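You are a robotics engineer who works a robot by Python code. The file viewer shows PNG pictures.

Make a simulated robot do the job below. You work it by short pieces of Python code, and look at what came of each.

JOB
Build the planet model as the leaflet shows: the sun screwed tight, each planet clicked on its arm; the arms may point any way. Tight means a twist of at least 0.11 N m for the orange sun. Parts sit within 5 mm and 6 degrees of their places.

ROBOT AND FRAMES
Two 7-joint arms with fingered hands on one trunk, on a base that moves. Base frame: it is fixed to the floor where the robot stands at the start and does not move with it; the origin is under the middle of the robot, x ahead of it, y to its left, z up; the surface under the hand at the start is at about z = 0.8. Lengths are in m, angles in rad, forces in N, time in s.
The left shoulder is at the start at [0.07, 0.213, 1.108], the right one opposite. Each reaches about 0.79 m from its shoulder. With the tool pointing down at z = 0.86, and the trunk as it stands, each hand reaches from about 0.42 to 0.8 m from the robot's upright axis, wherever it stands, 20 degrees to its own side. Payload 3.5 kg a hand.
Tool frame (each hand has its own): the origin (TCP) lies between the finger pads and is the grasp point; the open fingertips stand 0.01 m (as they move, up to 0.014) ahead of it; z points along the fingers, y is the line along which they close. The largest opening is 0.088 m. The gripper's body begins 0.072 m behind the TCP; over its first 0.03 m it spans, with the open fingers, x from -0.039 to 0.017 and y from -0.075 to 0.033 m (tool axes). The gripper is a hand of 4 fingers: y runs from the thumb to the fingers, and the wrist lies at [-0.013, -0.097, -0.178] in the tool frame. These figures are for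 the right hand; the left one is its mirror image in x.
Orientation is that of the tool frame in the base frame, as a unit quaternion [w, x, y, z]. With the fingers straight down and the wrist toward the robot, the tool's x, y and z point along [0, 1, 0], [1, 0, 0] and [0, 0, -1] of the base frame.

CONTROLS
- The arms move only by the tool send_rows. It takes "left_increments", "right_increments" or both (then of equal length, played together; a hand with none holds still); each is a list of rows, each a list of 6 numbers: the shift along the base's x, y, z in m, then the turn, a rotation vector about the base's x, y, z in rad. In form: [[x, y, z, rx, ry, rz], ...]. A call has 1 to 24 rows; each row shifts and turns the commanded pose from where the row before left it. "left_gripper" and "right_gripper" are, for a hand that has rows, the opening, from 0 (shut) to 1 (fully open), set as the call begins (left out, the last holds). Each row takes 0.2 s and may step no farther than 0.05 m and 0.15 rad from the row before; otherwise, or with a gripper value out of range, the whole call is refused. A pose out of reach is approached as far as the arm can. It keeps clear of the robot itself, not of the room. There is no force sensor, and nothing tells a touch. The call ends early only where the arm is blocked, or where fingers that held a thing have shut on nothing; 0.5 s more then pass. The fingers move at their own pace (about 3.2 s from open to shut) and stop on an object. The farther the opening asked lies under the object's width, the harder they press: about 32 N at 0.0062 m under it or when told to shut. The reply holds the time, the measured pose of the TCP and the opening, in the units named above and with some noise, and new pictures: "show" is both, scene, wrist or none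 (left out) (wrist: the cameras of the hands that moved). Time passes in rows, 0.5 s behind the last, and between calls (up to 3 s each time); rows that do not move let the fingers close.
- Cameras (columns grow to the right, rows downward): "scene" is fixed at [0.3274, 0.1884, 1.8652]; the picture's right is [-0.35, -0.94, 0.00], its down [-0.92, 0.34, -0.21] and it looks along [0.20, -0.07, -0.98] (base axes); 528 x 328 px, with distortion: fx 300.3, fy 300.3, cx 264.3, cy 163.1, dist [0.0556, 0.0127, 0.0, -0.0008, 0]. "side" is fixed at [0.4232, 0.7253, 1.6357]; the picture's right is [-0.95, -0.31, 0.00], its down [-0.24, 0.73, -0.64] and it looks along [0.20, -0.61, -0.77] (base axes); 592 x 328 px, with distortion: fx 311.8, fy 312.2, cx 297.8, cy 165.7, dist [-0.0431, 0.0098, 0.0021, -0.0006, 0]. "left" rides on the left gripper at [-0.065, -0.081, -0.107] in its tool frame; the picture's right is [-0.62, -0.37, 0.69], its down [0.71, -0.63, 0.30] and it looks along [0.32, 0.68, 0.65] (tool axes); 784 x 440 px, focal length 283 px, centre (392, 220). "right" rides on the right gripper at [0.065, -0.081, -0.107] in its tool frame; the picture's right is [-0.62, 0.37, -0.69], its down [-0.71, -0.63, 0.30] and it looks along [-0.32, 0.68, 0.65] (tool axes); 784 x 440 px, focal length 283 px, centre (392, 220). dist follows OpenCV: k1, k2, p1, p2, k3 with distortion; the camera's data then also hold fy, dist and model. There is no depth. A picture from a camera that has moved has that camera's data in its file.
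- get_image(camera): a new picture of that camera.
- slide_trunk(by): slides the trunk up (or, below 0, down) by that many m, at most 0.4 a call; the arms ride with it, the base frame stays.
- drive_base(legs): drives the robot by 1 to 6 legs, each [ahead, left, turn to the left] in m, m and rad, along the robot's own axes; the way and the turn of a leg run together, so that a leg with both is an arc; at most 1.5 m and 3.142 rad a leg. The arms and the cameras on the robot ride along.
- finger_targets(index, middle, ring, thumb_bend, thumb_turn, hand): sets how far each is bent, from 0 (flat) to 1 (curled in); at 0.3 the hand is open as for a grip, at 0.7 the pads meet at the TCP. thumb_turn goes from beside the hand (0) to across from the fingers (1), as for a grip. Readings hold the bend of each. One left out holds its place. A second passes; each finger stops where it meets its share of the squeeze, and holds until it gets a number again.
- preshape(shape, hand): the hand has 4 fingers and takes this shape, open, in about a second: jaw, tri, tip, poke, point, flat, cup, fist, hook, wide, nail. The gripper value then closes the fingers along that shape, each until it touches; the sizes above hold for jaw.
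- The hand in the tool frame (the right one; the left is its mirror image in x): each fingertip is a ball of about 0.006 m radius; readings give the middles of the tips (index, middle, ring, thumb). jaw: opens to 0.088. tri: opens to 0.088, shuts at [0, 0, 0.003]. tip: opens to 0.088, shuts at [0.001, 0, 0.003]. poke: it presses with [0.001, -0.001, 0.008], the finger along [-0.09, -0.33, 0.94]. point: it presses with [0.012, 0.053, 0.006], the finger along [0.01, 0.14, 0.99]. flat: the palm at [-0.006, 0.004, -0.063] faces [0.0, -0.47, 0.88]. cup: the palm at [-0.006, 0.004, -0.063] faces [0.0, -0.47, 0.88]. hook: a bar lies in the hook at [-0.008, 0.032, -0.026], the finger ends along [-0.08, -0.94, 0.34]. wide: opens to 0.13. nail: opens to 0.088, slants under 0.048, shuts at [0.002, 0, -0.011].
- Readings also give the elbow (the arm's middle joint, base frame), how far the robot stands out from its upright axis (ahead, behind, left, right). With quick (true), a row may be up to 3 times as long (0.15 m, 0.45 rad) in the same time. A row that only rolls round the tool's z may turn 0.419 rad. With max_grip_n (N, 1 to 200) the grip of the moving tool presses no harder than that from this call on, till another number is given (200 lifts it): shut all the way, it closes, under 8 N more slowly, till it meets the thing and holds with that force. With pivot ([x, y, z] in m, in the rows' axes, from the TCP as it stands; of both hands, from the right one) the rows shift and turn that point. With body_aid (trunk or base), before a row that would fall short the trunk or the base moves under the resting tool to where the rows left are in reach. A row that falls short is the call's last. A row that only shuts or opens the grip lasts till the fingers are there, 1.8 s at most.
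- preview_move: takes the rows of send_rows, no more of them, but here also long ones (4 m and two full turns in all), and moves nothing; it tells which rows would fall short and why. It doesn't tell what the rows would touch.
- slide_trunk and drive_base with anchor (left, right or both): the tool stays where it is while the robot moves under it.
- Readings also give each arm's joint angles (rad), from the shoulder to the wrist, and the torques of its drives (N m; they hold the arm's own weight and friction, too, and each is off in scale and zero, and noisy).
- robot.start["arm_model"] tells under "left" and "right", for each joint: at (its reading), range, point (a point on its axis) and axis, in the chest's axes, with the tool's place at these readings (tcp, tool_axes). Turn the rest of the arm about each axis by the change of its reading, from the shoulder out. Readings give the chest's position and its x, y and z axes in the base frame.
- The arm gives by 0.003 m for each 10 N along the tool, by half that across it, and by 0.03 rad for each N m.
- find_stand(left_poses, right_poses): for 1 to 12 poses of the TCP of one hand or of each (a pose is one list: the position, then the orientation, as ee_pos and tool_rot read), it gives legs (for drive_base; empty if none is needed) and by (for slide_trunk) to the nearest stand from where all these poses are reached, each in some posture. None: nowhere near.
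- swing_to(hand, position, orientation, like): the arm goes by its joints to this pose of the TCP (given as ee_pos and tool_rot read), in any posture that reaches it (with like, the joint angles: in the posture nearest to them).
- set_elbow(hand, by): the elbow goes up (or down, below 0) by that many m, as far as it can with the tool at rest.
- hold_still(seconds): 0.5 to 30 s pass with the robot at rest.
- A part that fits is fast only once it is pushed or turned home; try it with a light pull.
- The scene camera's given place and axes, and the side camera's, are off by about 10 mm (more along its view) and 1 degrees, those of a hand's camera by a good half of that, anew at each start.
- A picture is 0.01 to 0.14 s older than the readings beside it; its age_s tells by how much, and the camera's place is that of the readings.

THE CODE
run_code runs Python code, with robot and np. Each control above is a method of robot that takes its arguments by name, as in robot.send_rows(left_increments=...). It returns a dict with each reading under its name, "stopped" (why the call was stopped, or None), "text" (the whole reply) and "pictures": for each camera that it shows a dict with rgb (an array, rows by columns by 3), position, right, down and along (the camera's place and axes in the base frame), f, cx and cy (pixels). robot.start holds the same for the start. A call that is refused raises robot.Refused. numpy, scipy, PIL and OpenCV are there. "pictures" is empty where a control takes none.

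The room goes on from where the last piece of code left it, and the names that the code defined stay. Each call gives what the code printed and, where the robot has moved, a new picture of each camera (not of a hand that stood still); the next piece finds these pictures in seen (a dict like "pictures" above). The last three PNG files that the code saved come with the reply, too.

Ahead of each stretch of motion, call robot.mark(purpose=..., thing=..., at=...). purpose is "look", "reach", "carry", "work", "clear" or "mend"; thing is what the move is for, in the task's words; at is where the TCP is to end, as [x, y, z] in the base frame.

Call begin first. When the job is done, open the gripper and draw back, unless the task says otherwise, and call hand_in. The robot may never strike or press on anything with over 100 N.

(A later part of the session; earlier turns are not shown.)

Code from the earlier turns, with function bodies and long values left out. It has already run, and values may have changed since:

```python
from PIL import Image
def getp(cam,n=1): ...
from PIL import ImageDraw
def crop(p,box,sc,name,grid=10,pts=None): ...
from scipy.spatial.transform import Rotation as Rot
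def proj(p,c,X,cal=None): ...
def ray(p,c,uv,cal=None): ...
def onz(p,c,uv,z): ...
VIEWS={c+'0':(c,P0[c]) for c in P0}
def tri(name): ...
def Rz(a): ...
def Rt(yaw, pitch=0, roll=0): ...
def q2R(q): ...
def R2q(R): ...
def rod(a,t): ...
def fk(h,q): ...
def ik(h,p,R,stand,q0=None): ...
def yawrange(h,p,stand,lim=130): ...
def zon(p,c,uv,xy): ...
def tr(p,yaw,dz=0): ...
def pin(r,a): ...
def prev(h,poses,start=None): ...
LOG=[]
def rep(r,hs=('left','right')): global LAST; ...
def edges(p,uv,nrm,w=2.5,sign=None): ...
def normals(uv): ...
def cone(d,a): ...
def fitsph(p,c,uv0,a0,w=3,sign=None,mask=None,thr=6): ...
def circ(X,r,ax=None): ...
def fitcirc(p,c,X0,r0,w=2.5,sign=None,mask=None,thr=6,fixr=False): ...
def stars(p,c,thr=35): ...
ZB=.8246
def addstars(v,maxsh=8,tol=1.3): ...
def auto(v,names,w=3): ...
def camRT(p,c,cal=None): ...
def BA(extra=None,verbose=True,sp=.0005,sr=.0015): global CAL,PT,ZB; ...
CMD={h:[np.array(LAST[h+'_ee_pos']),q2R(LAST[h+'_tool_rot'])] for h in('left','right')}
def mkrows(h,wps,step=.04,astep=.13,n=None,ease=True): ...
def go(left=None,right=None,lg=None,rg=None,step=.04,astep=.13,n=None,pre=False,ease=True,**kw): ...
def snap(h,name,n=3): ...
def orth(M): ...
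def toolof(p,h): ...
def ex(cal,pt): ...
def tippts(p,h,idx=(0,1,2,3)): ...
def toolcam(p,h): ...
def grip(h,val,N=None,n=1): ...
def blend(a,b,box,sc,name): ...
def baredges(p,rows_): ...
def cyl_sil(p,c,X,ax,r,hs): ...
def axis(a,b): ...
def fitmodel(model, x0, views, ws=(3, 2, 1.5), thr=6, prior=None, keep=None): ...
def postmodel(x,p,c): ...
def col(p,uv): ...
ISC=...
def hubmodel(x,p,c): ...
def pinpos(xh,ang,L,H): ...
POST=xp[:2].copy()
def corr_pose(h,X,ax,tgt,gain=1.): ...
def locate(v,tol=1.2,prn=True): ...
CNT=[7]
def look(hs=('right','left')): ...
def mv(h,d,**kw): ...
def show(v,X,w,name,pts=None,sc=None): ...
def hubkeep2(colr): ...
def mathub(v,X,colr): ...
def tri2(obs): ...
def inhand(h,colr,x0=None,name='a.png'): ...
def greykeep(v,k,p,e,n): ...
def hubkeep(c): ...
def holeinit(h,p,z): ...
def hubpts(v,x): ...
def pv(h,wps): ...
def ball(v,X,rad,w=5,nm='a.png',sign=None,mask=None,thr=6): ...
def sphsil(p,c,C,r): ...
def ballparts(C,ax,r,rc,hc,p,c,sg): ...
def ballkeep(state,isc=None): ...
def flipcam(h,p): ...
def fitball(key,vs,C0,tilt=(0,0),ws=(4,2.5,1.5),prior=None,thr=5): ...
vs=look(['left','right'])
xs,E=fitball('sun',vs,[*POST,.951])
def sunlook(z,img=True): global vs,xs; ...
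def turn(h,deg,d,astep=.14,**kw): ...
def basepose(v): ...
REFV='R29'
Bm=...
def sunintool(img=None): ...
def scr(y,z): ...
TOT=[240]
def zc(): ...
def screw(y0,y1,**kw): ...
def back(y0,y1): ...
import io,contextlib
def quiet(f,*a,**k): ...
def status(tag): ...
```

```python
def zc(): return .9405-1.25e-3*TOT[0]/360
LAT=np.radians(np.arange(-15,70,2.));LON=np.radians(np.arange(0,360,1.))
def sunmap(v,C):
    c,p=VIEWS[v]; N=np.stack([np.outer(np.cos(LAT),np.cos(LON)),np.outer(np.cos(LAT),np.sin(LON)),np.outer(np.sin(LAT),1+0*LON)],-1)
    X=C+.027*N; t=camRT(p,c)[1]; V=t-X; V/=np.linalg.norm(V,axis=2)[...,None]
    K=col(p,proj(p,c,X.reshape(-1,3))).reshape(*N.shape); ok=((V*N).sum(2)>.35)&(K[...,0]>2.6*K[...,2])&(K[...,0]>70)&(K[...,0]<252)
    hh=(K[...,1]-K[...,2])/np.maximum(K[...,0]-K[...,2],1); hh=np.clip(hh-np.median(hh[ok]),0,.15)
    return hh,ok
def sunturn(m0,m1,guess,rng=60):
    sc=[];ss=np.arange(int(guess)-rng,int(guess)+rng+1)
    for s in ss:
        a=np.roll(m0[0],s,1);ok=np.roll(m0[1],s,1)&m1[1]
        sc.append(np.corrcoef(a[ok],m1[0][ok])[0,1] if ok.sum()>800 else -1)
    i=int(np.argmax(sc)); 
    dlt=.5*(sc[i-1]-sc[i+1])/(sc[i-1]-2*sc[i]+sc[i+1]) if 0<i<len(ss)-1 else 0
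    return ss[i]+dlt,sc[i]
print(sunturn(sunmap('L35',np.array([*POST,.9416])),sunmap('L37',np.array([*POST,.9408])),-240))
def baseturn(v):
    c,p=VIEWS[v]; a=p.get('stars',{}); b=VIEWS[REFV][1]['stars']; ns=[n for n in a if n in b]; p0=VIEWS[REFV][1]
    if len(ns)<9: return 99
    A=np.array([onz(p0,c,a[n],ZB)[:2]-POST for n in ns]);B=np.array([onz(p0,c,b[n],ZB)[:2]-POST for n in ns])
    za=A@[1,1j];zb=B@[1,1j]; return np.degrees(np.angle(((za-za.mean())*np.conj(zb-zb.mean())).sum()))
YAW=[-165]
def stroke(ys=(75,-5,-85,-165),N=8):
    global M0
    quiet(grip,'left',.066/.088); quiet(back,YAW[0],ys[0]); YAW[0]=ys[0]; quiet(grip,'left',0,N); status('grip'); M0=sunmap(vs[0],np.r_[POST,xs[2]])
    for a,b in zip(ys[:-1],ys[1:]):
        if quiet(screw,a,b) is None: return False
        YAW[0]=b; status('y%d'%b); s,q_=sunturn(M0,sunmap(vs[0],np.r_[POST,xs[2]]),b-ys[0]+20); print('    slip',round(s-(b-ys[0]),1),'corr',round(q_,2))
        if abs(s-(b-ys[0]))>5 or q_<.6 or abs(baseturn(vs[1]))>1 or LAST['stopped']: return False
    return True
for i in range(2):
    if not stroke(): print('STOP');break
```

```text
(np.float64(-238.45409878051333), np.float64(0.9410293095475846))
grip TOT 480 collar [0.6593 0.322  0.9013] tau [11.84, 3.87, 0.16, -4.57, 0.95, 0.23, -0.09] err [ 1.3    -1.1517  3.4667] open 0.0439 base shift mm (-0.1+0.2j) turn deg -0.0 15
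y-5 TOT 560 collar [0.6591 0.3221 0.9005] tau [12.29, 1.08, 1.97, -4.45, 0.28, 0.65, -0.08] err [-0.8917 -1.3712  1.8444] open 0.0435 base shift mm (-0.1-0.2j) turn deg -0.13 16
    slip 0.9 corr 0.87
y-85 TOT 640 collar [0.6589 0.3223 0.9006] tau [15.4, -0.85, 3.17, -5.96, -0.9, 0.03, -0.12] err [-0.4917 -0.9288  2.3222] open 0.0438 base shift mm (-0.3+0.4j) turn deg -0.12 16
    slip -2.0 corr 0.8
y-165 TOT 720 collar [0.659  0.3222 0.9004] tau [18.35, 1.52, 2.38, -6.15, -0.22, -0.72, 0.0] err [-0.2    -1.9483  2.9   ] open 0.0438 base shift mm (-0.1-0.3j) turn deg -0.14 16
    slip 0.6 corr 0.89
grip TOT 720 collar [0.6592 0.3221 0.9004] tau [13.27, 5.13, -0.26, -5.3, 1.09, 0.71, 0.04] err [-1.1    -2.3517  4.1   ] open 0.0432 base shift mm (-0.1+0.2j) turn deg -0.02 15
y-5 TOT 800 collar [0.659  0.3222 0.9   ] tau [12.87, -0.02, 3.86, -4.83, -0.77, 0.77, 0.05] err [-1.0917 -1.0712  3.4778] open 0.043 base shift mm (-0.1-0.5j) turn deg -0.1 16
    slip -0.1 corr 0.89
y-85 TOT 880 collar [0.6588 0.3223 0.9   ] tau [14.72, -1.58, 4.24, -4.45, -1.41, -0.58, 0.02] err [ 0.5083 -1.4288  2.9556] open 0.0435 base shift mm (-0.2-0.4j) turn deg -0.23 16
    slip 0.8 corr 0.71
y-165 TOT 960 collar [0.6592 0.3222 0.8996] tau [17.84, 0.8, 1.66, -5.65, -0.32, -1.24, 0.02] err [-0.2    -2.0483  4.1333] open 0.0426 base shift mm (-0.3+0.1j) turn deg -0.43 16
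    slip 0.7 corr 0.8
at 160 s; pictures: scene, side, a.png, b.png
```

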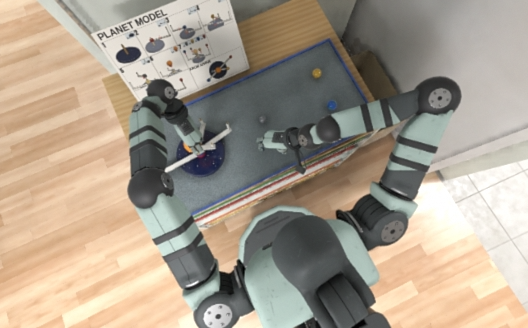

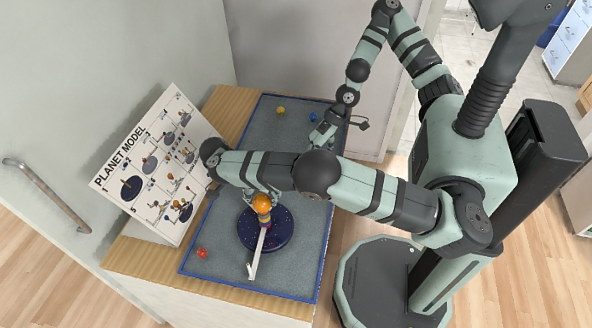

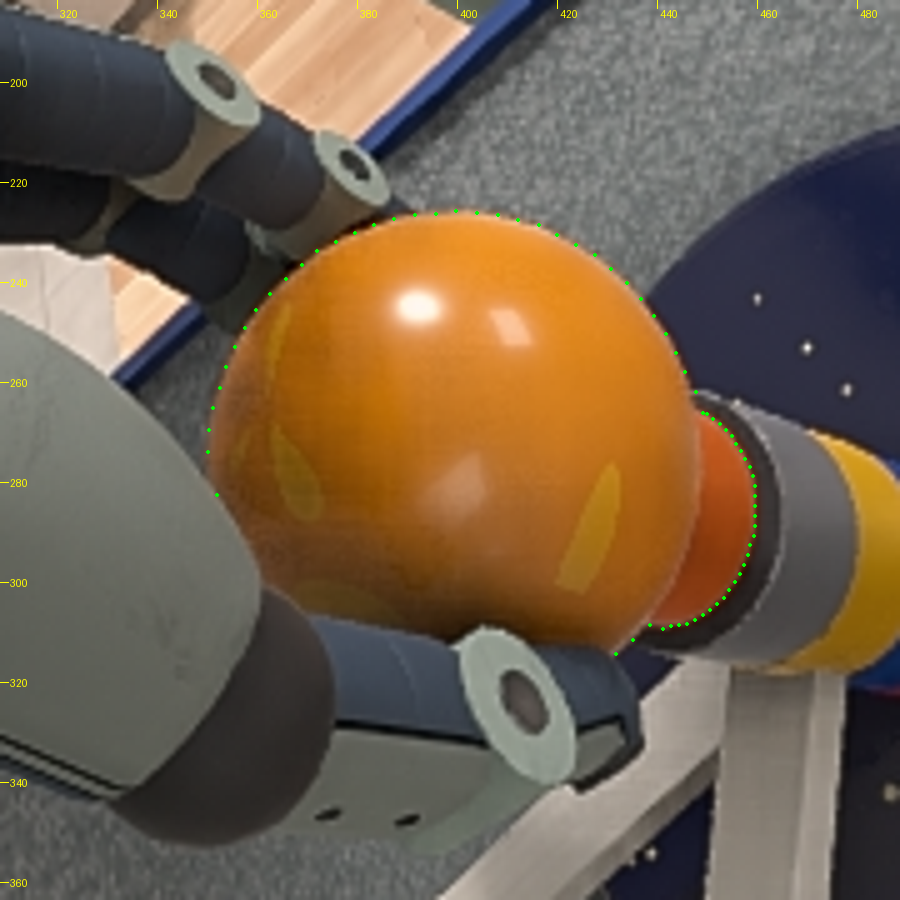

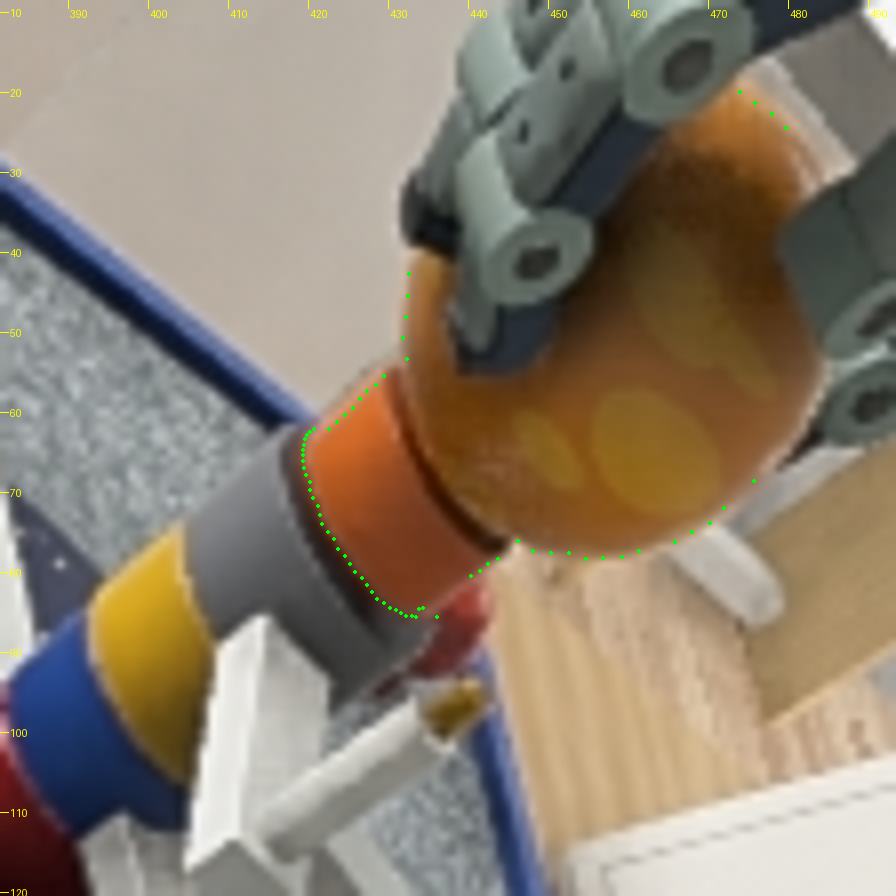

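```python
def recentre():
    X=quiet(sunintool); e=CMD['left'][1]@(X-[0,0,-.0005]); print('   sun in tool',X*1000,'err',(np.array(LAST['left_ee_pos'])-CMD['left'][0])*1000,'chest',LAST['chest position'])
    if np.linalg.norm(e)<.006: CMD['left'][0]=CMD['left'][0]-e*[.6,.6,.9]
def stroke(ys=(75,-5,-85,-165),N=8):
    global M0,Y0
    quiet(grip,'left',.066/.088); quiet(back,YAW[0],ys[0]); YAW[0]=Y0=ys[0]; recentre()
    quiet(go,left=[scr(ys[0],zc())],lg=0,max_grip_n=N); quiet(grip,'left',0,N); status('grip'); M0=sunmap(vs[0],np.r_[POST,xs[2]])
    return cont(ys[1:])
def cont(ys,**kw):
    for b in ys:
        if quiet(screw,YAW[0],b,**kw) is None: return False
        YAW[0]=b; status('y%d'%b); s,q_=sunturn(M0,sunmap(vs[0],np.r_[POST,xs[2]]),b-Y0+20); print('    slip',round(s-(b-Y0),1),'corr',round(q_,2))
        if abs(s-(b-Y0))>5 or q_<.55 or abs(baseturn(vs[1]))>1 or LAST['stopped']: return False
    return True
ok=stroke()
if ok: ok=stroke((75,15,-45,-105,-165))
print(ok)
```

```text
sun in tool [1.2681 3.5268 9.6135] err [-1.5    -0.1517  4.8333] chest [0.1669, 0.138, 1.1076]
grip TOT 960 collar [0.659  0.3222 0.8995] tau [12.44, 4.1, 0.37, -4.93, 0.7, 0.5, -0.04] err [-1.3    -0.5517  4.7333] open 0.0435 base shift mm (-0.2-0.6j) turn deg -0.34 14
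y-5 TOT 1040 collar [0.6592 0.3222 0.899 ] tau [11.54, 0.76, 2.65, -3.59, -0.29, 0.2, -0.1] err [ 0.7083 -1.0712  4.6111] open 0.0427 base shift mm (-0.4-0.7j) turn deg -0.3 16
    slip 1.2 corr 0.91
y-85 TOT 1120 collar [0.6588 0.3224 0.8993] tau [13.35, -1.25, 2.32, -5.11, -0.49, -0.23, -0.12] err [-0.4917 -2.4288  5.4889] open 0.0429 base shift mm (-0.5-0.3j) turn deg -0.35 16
    slip -1.9 corr 0.9
y-165 TOT 1200 collar [0.6587 0.3216 0.8973] tau [17.22, 1.99, 0.18, -5.78, -0.1, -0.73, 0.04] err [-1.4    -2.3483  4.5667] open 0.0432 base shift mm (-0.3-0.2j) turn deg -0.45 16
    slip 2.8 corr 0.88
   sun in tool [-0.5576 -1.9165  3.9278] err [-0.6     0.2483  5.0667] chest [0.167, 0.1385, 1.1082]
grip TOT 1200 collar [0.6592 0.322  0.8989] tau [12.36, 3.8, 1.17, -4.19, 0.55, -0.04, -0.12] err [-0.6    -2.3517 -0.2333] open 0.0426 base shift mm (-0.4-0.4j) turn deg -0.41 16
y15 TOT 1260 collar [0.6587 0.3216 0.8992] tau [11.89, 2.26, 1.14, -4.1, 0.45, 0.23, -0.14] err [ 0.1    -2.5517  0.975 ] open 0.0426 base shift mm (-0.5-0.4j) turn deg -0.39 16
    slip 2.3 corr 0.86
y-45 TOT 1320 collar [0.6587 0.3221 0.8987] tau [12.05, -0.6, 2.6, -4.9, -0.53, 0.14, -0.12] err [-1.1    -1.1     1.8833] open 0.0424 base shift mm (-0.5-0.2j) turn deg -0.4 16
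    slip -0.4 corr 0.68
y-105 TOT 1380 collar [0.6588 0.3224 0.8985] tau [15.32, -0.23, 2.71, -5.7, -0.59, -0.25, -0.08] err [-2.6    -1.0483  0.1917] open 0.0423 base shift mm (-0.5-0j) turn deg -0.47 16
    slip -0.7 corr 0.85
y-165 TOT 1440 collar [0.6586 0.323  0.8966] tau [17.47, 1.11, 1.65, -6.33, -0.43, -0.64, -0.22] err [-0.7    -1.1483  0.4   ] open 0.042 base shift mm (-0.4-0.1j) turn deg -0.44 16
    slip -35.3 corr 0.6
False
at 200 s; pictures: scene, left, side, a.png, b.png
```

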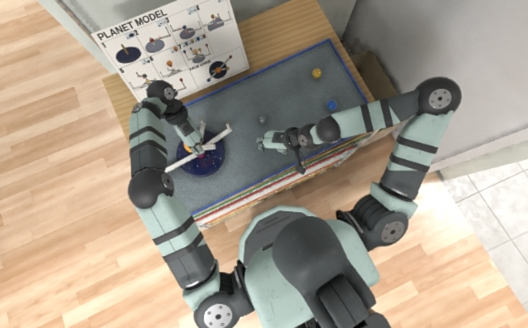

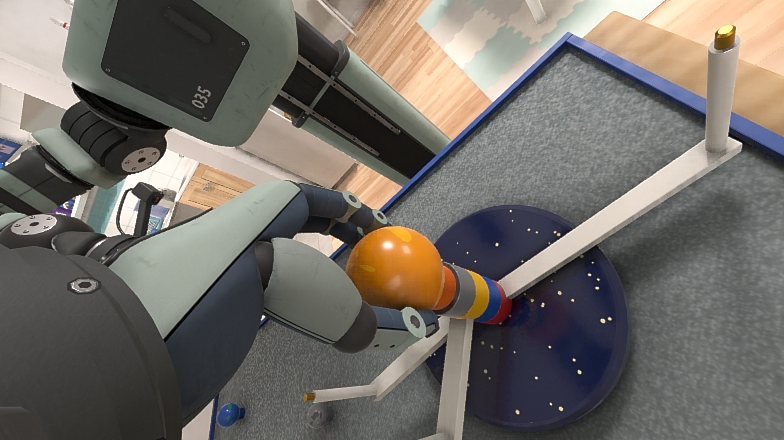

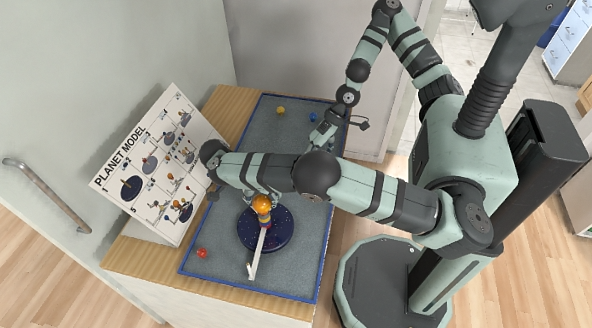

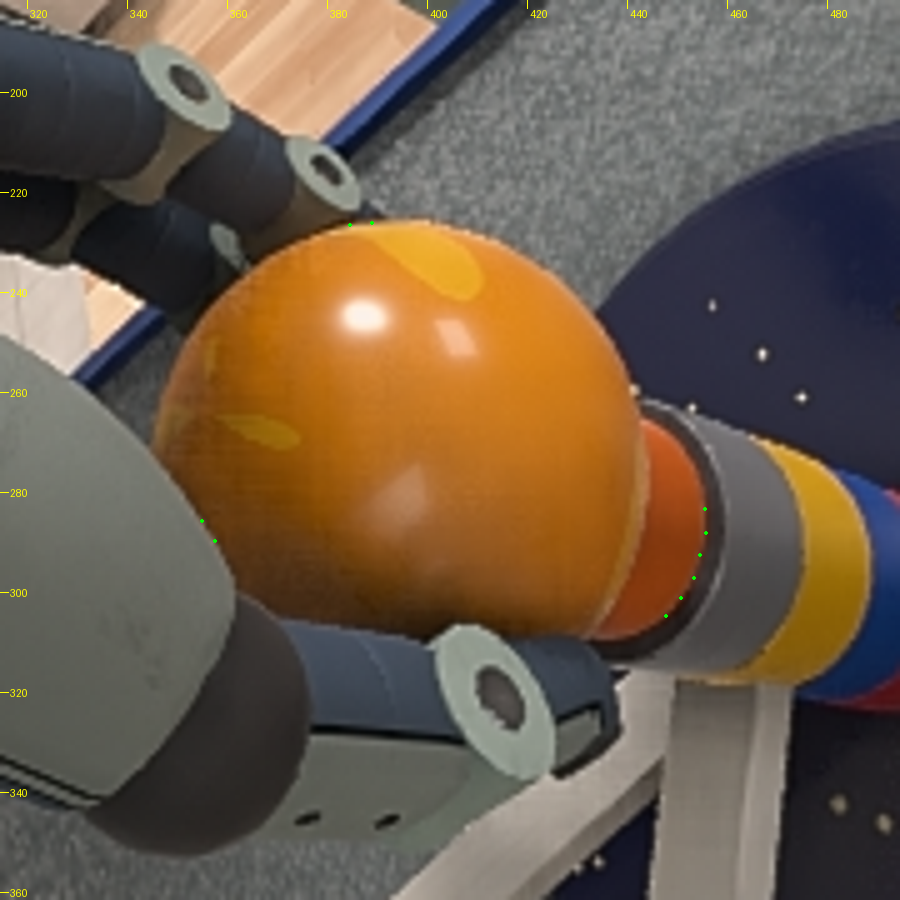

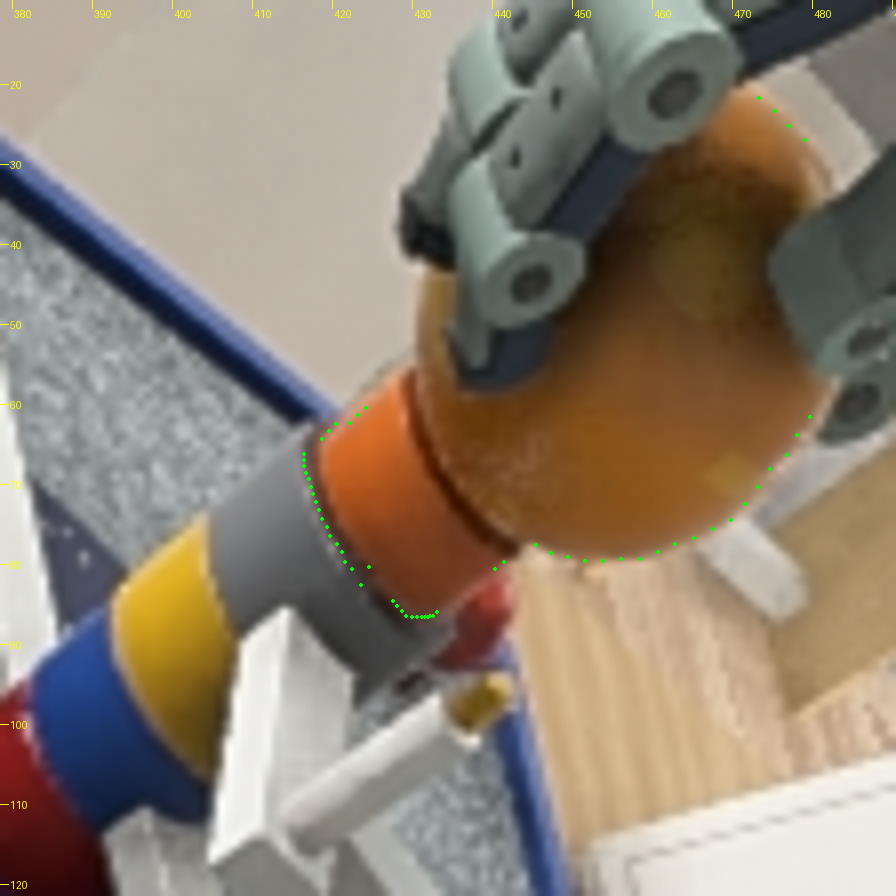

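```python
_as=addstars
def addstars(v,maxsh=14,tol=1.3): return _as(v,maxsh if v[0]=='L' else 10,tol)
print(CNT)
vgrip='L%d'%(CNT[0]-4)
Bm=sunlook(.9378); print(sunturn(M0,sunmap(vs[0],np.r_[POST,xs[2]]),-220))
def pair(a,b,box,sc,name):
    ims=[Image.fromarray(VIEWS[v][1]['rgb']).crop(box).resize(((box[2]-box[0])*sc,(box[3]-box[1])*sc),Image.BICUBIC) for v in (a,b)]
    o=Image.new('RGB',(ims[0].width*2,ims[0].height)); o.paste(ims[0],(0,0));o.paste(ims[1],(ims[0].width,0)); o.save(name)
pair(vgrip,vs[0],(335,200,475,345),5,'c.png')
```

```text
[54]
L55 stars 33 matched 24 shift [-8.6982 -0.5178]
  corr [ 0.0038 -0.0007 -0.0038 -0.0006  0.0002 -0.0008] med 0.09534617964490621
R55 stars 19 matched 17 shift [-0.1028  0.2247]
  corr [ 0.0002  0.     -0.0004  0.0003  0.     -0.0001] med 0.09943831087753097
fit n 130 med 0.29 x [ 0.6582  0.3213  0.9365 -0.0169 -0.0173] sd [0.0001 0.0001 0.0001 0.004  0.0036]
  bottom [0.6588 0.322  0.8971]
(np.float64(-233.96417797143545), np.float64(0.8716889425090728))
at 200 s; pictures: a.png, b.png, c.png
```

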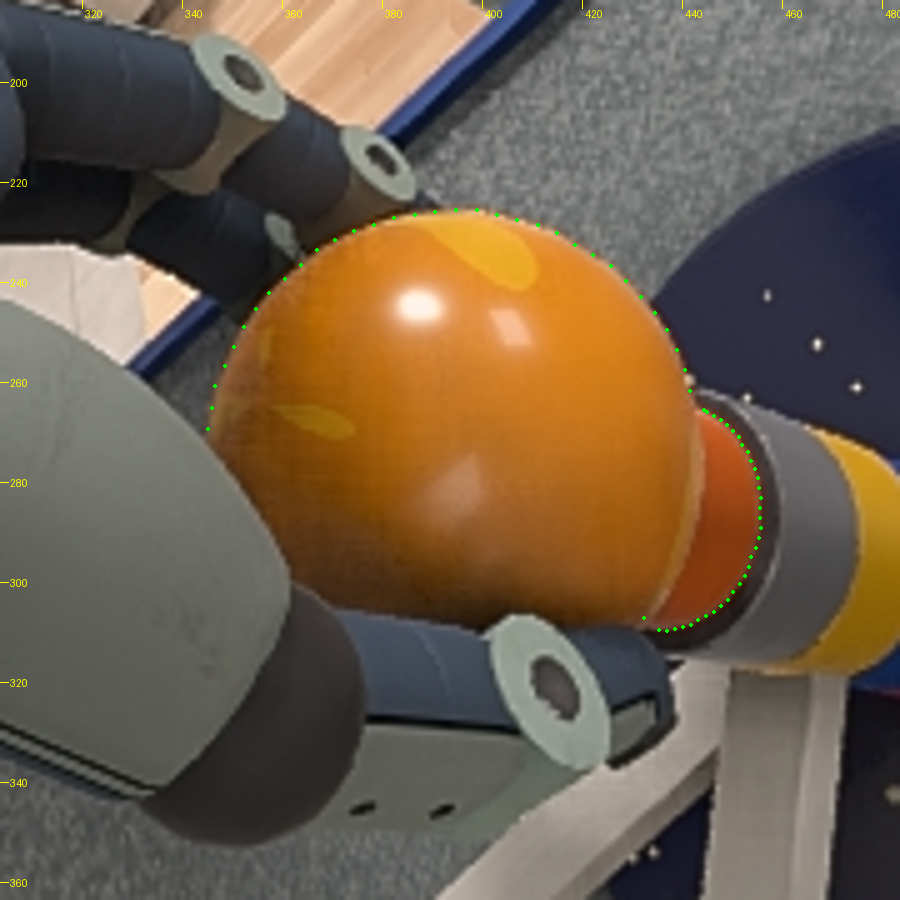

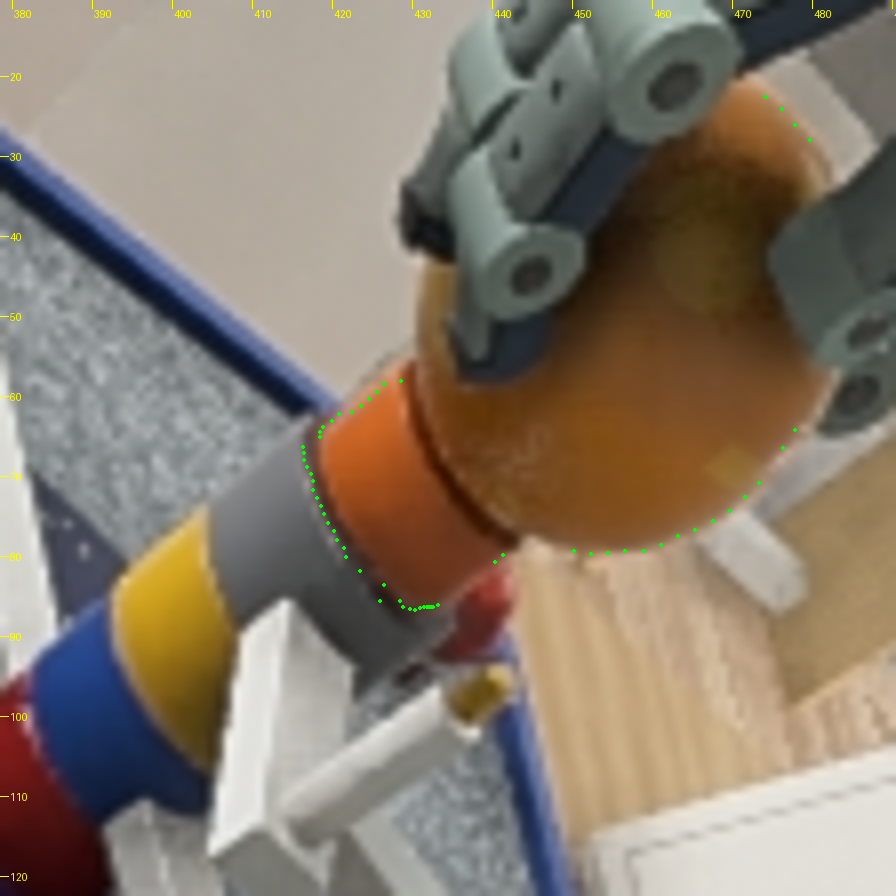

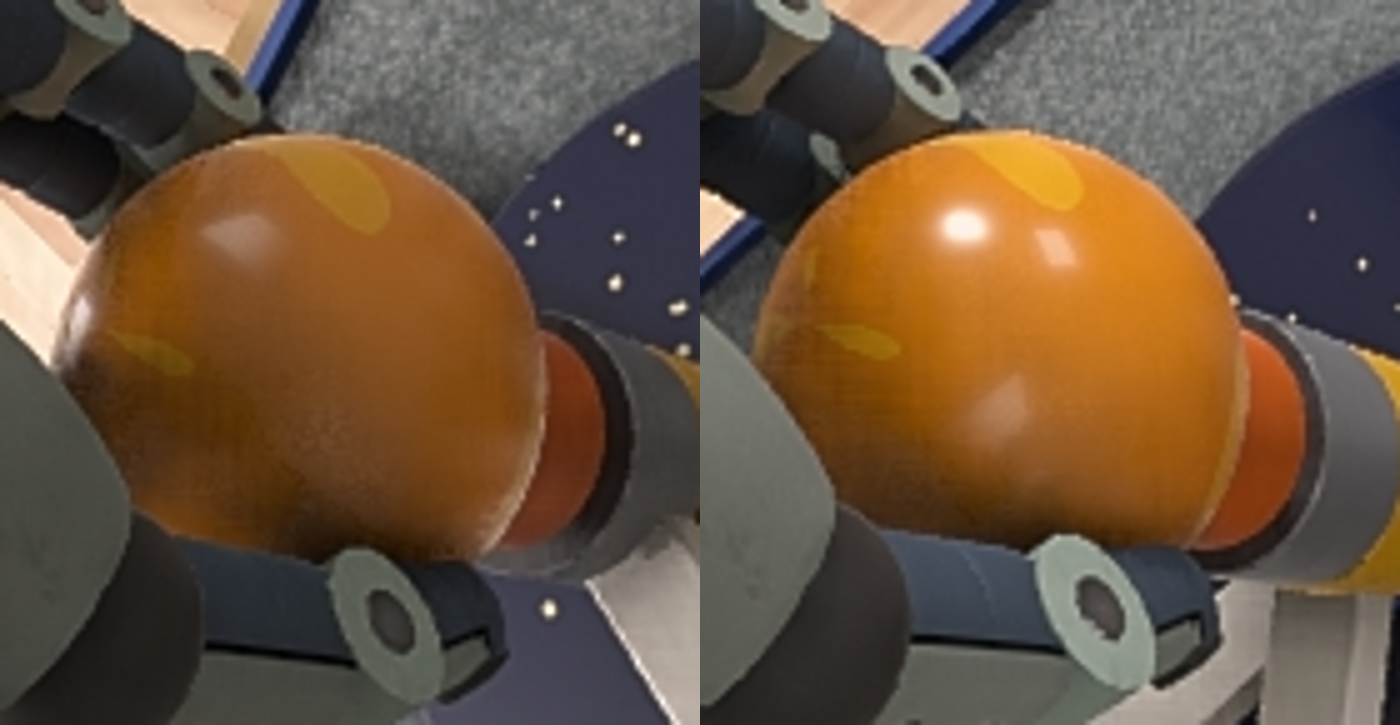

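```python
def sunmap2(v):
    c,p=VIEWS[v]; C=np.r_[POST,.9377]; t=camRT(p,c)[1]; L=np.linalg.norm(C-t)
    x,E=quiet(fitmodel,lambda x,p,c:[(sphsil(p,c,x,.027),None,x)],C,[v],ws=(4,2,1.5),keep=lambda v,k,p,e,n:ISC['sun'](col(p,e-3*n))&~ISC['sun'](col(p,e+2.5*n)),prior=lambda x:np.array([(np.linalg.norm(x-t)-L)/.0003]))
    return sunmap(v,x)
M0=sunmap2(vgrip)
for k,y in zip((51,52,53,55),(15,-45,-105,-165)): print(y,sunturn(M0,sunmap2('L%d'%k),y-75,25))
def tighten(b):
    quiet(screw,YAW[0],b,astep=.05); YAW[0]=b; status('y%d'%b); print('   sun',sunturn(M0,sunmap2(vs[0]),b-75+10,25),'hand',b-75,'tips',LAST['left_fingertips'])
tighten(-173)
pair('L55',vs[0],(335,200,475,345),5,'c.png')
```

```text
15 (np.float64(-56.93119039240327), np.float64(0.8716136709076618))
-45 (np.float64(-120.77892780013504), np.float64(0.6789584100699896))
-105 (np.float64(-181.4695995774598), np.float64(0.8438052110175924))
-165 (np.float64(-234.39122865614894), np.float64(0.888194011200914))
y-173 TOT 1448 collar [0.6589 0.322  0.8971] tau [17.89, 0.55, 2.06, -5.41, -0.55, -0.3, -0.24] err [-0.9993 -0.9512  1.0278] open 0.0423 base shift mm (-0.4-0.4j) turn deg -0.42 16
   sun (np.float64(-240.097291079902), np.float64(0.8868831287438544)) hand -248 tips [[-0.0081, 0.0263, 0.0034], [0.0082, 0.0246, 0.0033], [0.0208, -0.0034, -0.0549], [-0.0024, -0.031, 0.0031]]
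at 201 s; pictures: scene, left, side, a.png, b.png, c.png
```

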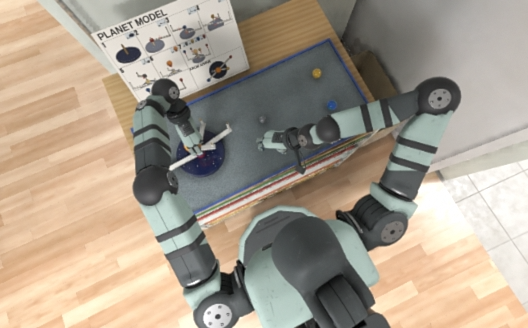

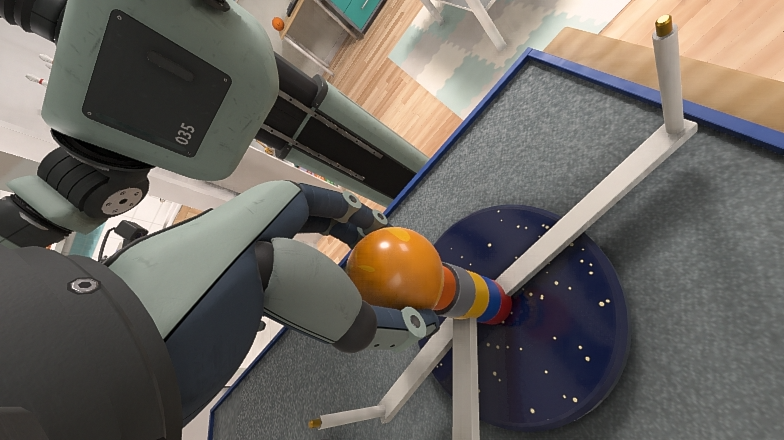

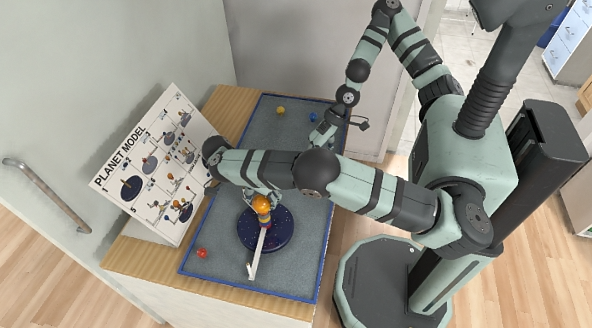

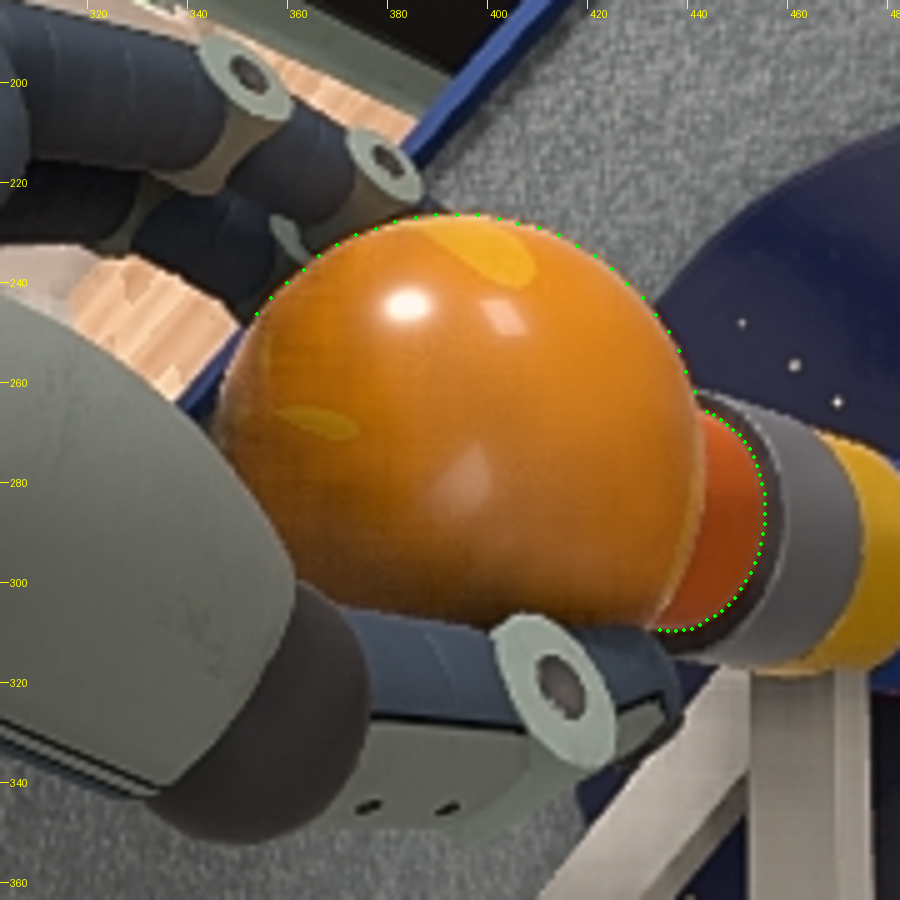

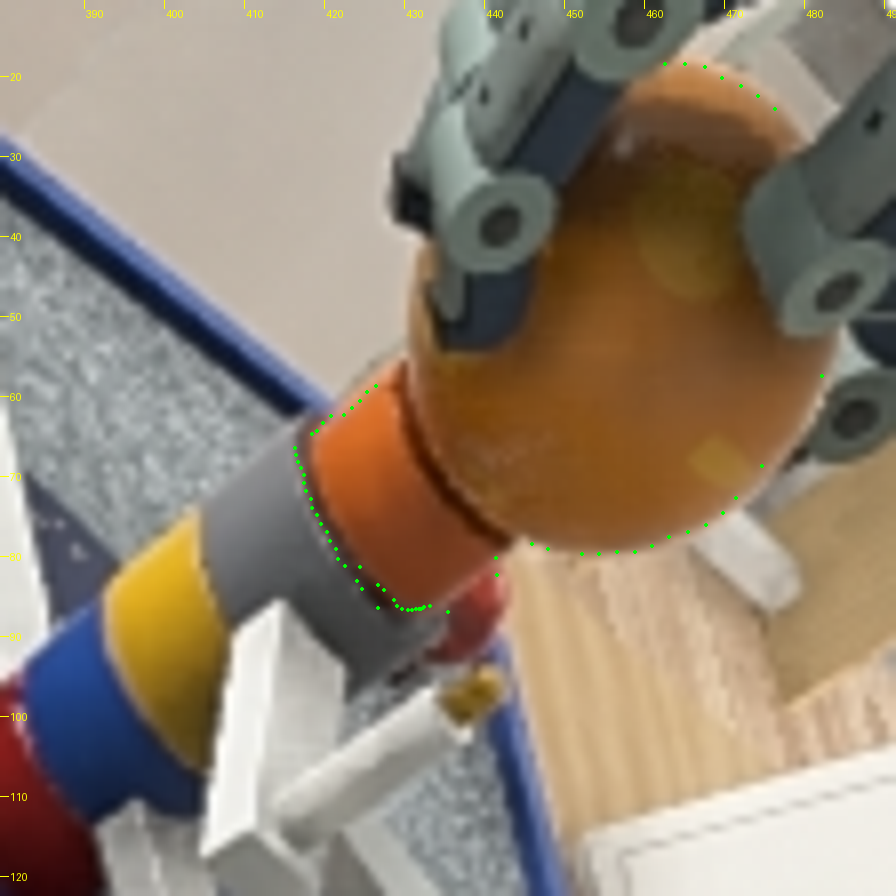

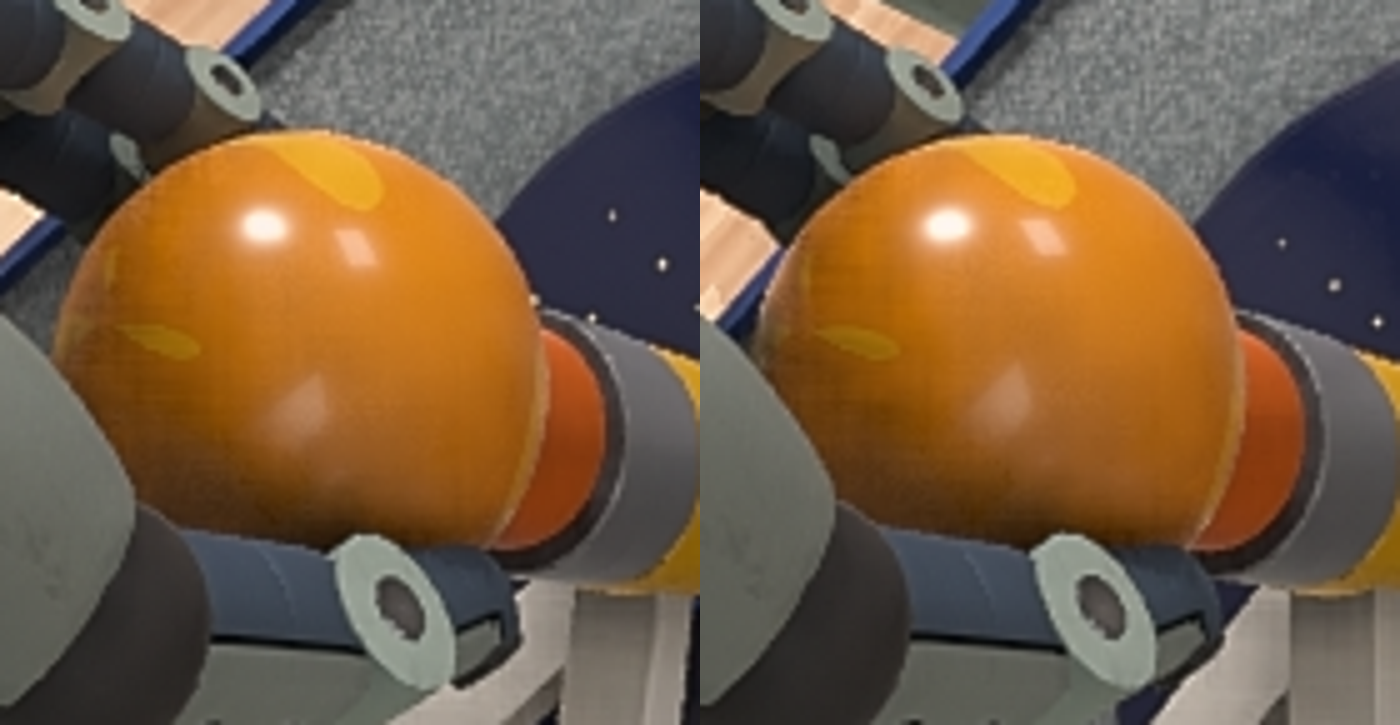

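```python
def taus(h,n=6):
    T=[]
    for i in range(n):
        r=robot.hold_still(seconds=.5); quiet(rep,r); T.append(r[h+'_joint torques'])
    T=np.array(T); print(T.mean(0),T.std(0)); return T.mean(0)
def jac(h,r):
    q=np.array(r[h+'_joint angles']); C=np.array(r['chest axes']).T; p0,R0_,_=fk(h,q); J=[]
    for i in range(7):
        dq=q.copy();dq[i]+=1e-5; p1,R1,_=fk(h,dq); J.append(np.r_[C@(p1-p0),C@Rot.from_matrix(R1@R0_.T).as_rotvec()]/1e-5)
    return np.array(J)
TL=taus('left'); J=jac('left',LAST); print(J); print(LAST['left_joint angles'],LAST['left_tool_rot'])
for rr in LOG:
    R=q2R(rr['left_tool_rot']); y=np.degrees(np.arctan2(R[1,1],R[0,1]))
    if y<-160: print(rr['t'],round(y,2),rr['left_opening'],rr['left_joint torques'],rr['left_fingertips'][3][0])
```

```text
[17.3983  0.3633  2.2933 -5.5367 -0.5017 -0.3167 -0.31  ] [0.1446 0.1326 0.0482 0.0499 0.0121 0.0075 0.0129]
[[ 0.1686  0.0145  0.4321  0.0858 -0.9963  0.    ]
 [ 0.0413  0.323   0.0326 -0.426  -0.0367  0.904 ]
 [ 0.0036 -0.3384  0.0869 -0.8962 -0.1193 -0.4272]
 [-0.2785 -0.0424 -0.1541 -0.0139  0.9702 -0.2418]
 [ 0.0018  0.0496 -0.0138  0.4754  0.2191  0.852 ]
 [ 0.1195 -0.1469 -0.0657 -0.5595 -0.6721  0.4851]
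 [-0.0138  0.028   0.0075  0.5975  0.0786  0.7979]]
[2.014, 0.042, 0.251, 0.955, -0.705, -1.765, -2.208] [0.002, 0.751, -0.66, -0.001]
102.6 -165.3 0.0395 [15.59, 2.98, -1.17, -6.52, 0.11, -0.85, 0.01] 0.0002
104.7 -165.05 0.0709 [15.52, 0.67, 1.51, -4.9, -0.18, -0.26, -0.05] 0.0009
121.6 -165.62 0.0413 [17.78, 0.69, 2.0, -6.65, -0.31, -0.25, -0.12] 0.0007
123.2 -165.21 0.0676 [15.4, 0.96, 1.7, -4.8, -0.18, -0.21, -0.06] -0.0002
140.4 -165.3 0.0438 [18.35, 1.52, 2.38, -6.15, -0.22, -0.72, 0.0] -0.0009
142.5 -165.21 0.0669 [15.12, 0.6, 1.29, -4.99, -0.2, -0.25, -0.08] -0.0003
159.6 -165.46 0.0426 [17.84, 0.8, 1.66, -5.65, -0.32, -1.24, 0.02] 0.0001
161.8 -165.05 0.065 [15.96, 0.82, 1.45, -4.75, -0.26, -0.18, -0.06] -0.0005
179.5 -165.3 0.0432 [17.22, 1.99, 0.18, -5.78, -0.1, -0.73, 0.04] 0.0002
182.0 -165.05 0.0668 [16.12, 0.49, 1.28, -4.73, -0.24, -0.18, -0.03] -0.0002
200.3 -164.72 0.042 [17.47, 1.11, 1.65, -6.33, -0.43, -0.64, -0.22] -0.0024
201.2 -172.78 0.0423 [17.89, 0.55, 2.06, -5.41, -0.55, -0.3, -0.24] -0.0024
201.7 -172.62 0.0425 [17.72, 0.59, 2.29, -5.52, -0.49, -0.32, -0.33] -0.0024
202.2 -172.62 0.0425 [17.34, 0.36, 2.24, -5.44, -0.49, -0.31, -0.32] -0.0024
202.7 -172.62 0.0425 [17.35, 0.19, 2.24, -5.56, -0.51, -0.32, -0.31] -0.0024
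203.3 -172.62 0.0425 [17.35, 0.27, 2.37, -5.58, -0.51, -0.31, -0.3] -0.0024
203.9 -172.62 0.0425 [17.32, 0.3, 2.28, -5.53, -0.52, -0.31, -0.29] -0.0024
204.5 -172.62 0.0425 [17.31, 0.47, 2.34, -5.59, -0.49, -0.33, -0.31] -0.0024
at 204 s; pictures: scene, side
```

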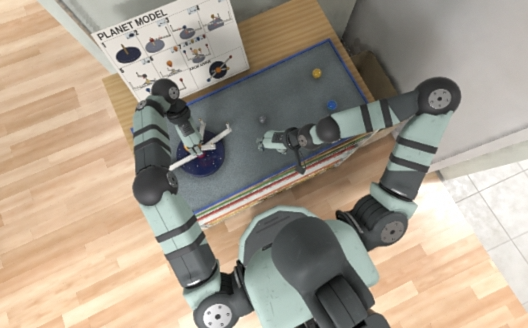

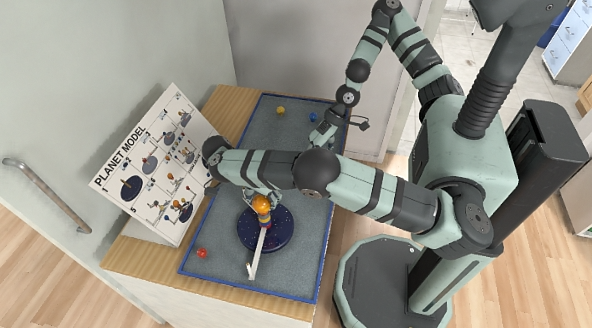

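```python
robot.mark(purpose='clear',thing='sun',at=[0.66,0.325,1.0])
r=grip('left',.068/.088)
TU=np.array(LAST['left_joint torques']); status('free'); print('   sun',sunturn(M0,sunmap2(vs[0]),-240,25))
sig=np.array([.5,.4,.3,.25,.05,.05,.025]); pr=np.array([10,10,10,.1,.1,1.])
A=np.r_[J/sig[:,None],np.diag(1/pr)]; w=np.linalg.lstsq(A,np.r_[(TL-TU)/sig,np.zeros(6)],rcond=None)[0]; print('wrench',w,np.sqrt(np.diag(np.linalg.inv(A.T@A))))
def pol(r_,a,z): return np.array([POST[0]+r_*np.cos(np.radians(a)),POST[1]+r_*np.sin(np.radians(a)),z])
PIN={'r':pol(.1634,98,.921),'b':pol(.1275,-77,.912),'y':pol(.0905,-30,.92),'g':pol(.056,-107,.921)}
def sheet(items,name,w=22,sc=8,cols=4):
    o=Image.new('RGB',(2*w*sc*cols,2*w*sc*((len(items)-1)//cols+1)))
    for i,(v,X,pts) in enumerate(items):
        show(v,X,w,'t.jpg',pts,sc); im=Image.open('t.jpg'); ImageDraw.Draw(im).text((40,30),v,fill=(255,0,0)); o.paste(im,((i%cols)*2*w*sc,(i//cols)*2*w*sc))
    o.save(name)
sheet([(v,PIN[k],[proj(VIEWS[v][1],VIEWS[v][0],PIN[k])]) for k,vv in dict(r=['L55','L53','L51','R18'],b=['L55','L51','L52','L53'],y=['L50','L51','L52','R50'],g=['L50','L51','L52','R50']).items() for v in vv],'a.png')
```

```text
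t 205.9 stopped None base [0.1617, 0.1412, 0.084] chest [0.1666, 0.1387, 1.108]
left [0.6557, 0.3178, 0.9367] yaw -173.11 z [-0.0055 -0.0032 -1.    ] open 0.0698 tri [0.39, 0.39, 0.96, 0.38, 0.98]
   tips [[-0.0071, 0.0391, 0.0029], [0.0074, 0.0397, 0.0044], [0.021, -0.0063, -0.0472], [-0.0004, -0.0403, 0.0031]]
   q [2.014, 0.04, 0.255, 0.951, -0.705, -1.772, -2.211] tau [15.23, 0.96, 1.2, -4.89, -0.17, -0.28, -0.05] elbow [0.4909, 0.3856, 1.2105]
free TOT 1448 collar [0.6589 0.3218 0.897 ] tau [15.23, 0.96, 1.2, -4.89, -0.17, -0.28, -0.05] err [-0.4993 -1.5512  1.2278] open 0.0698 base shift mm (-0.3-0.3j) turn deg -0.49 16
   sun (np.float64(-240.09012142822442), np.float64(0.8963312767189846))
wrench [ 0.9761 -1.6306  4.0404 -0.0241  0.0201 -0.2628] [0.7811 0.5626 0.7934 0.0917 0.0946 0.0621]
at 206 s; pictures: scene, left, side, b.png, a.png
```

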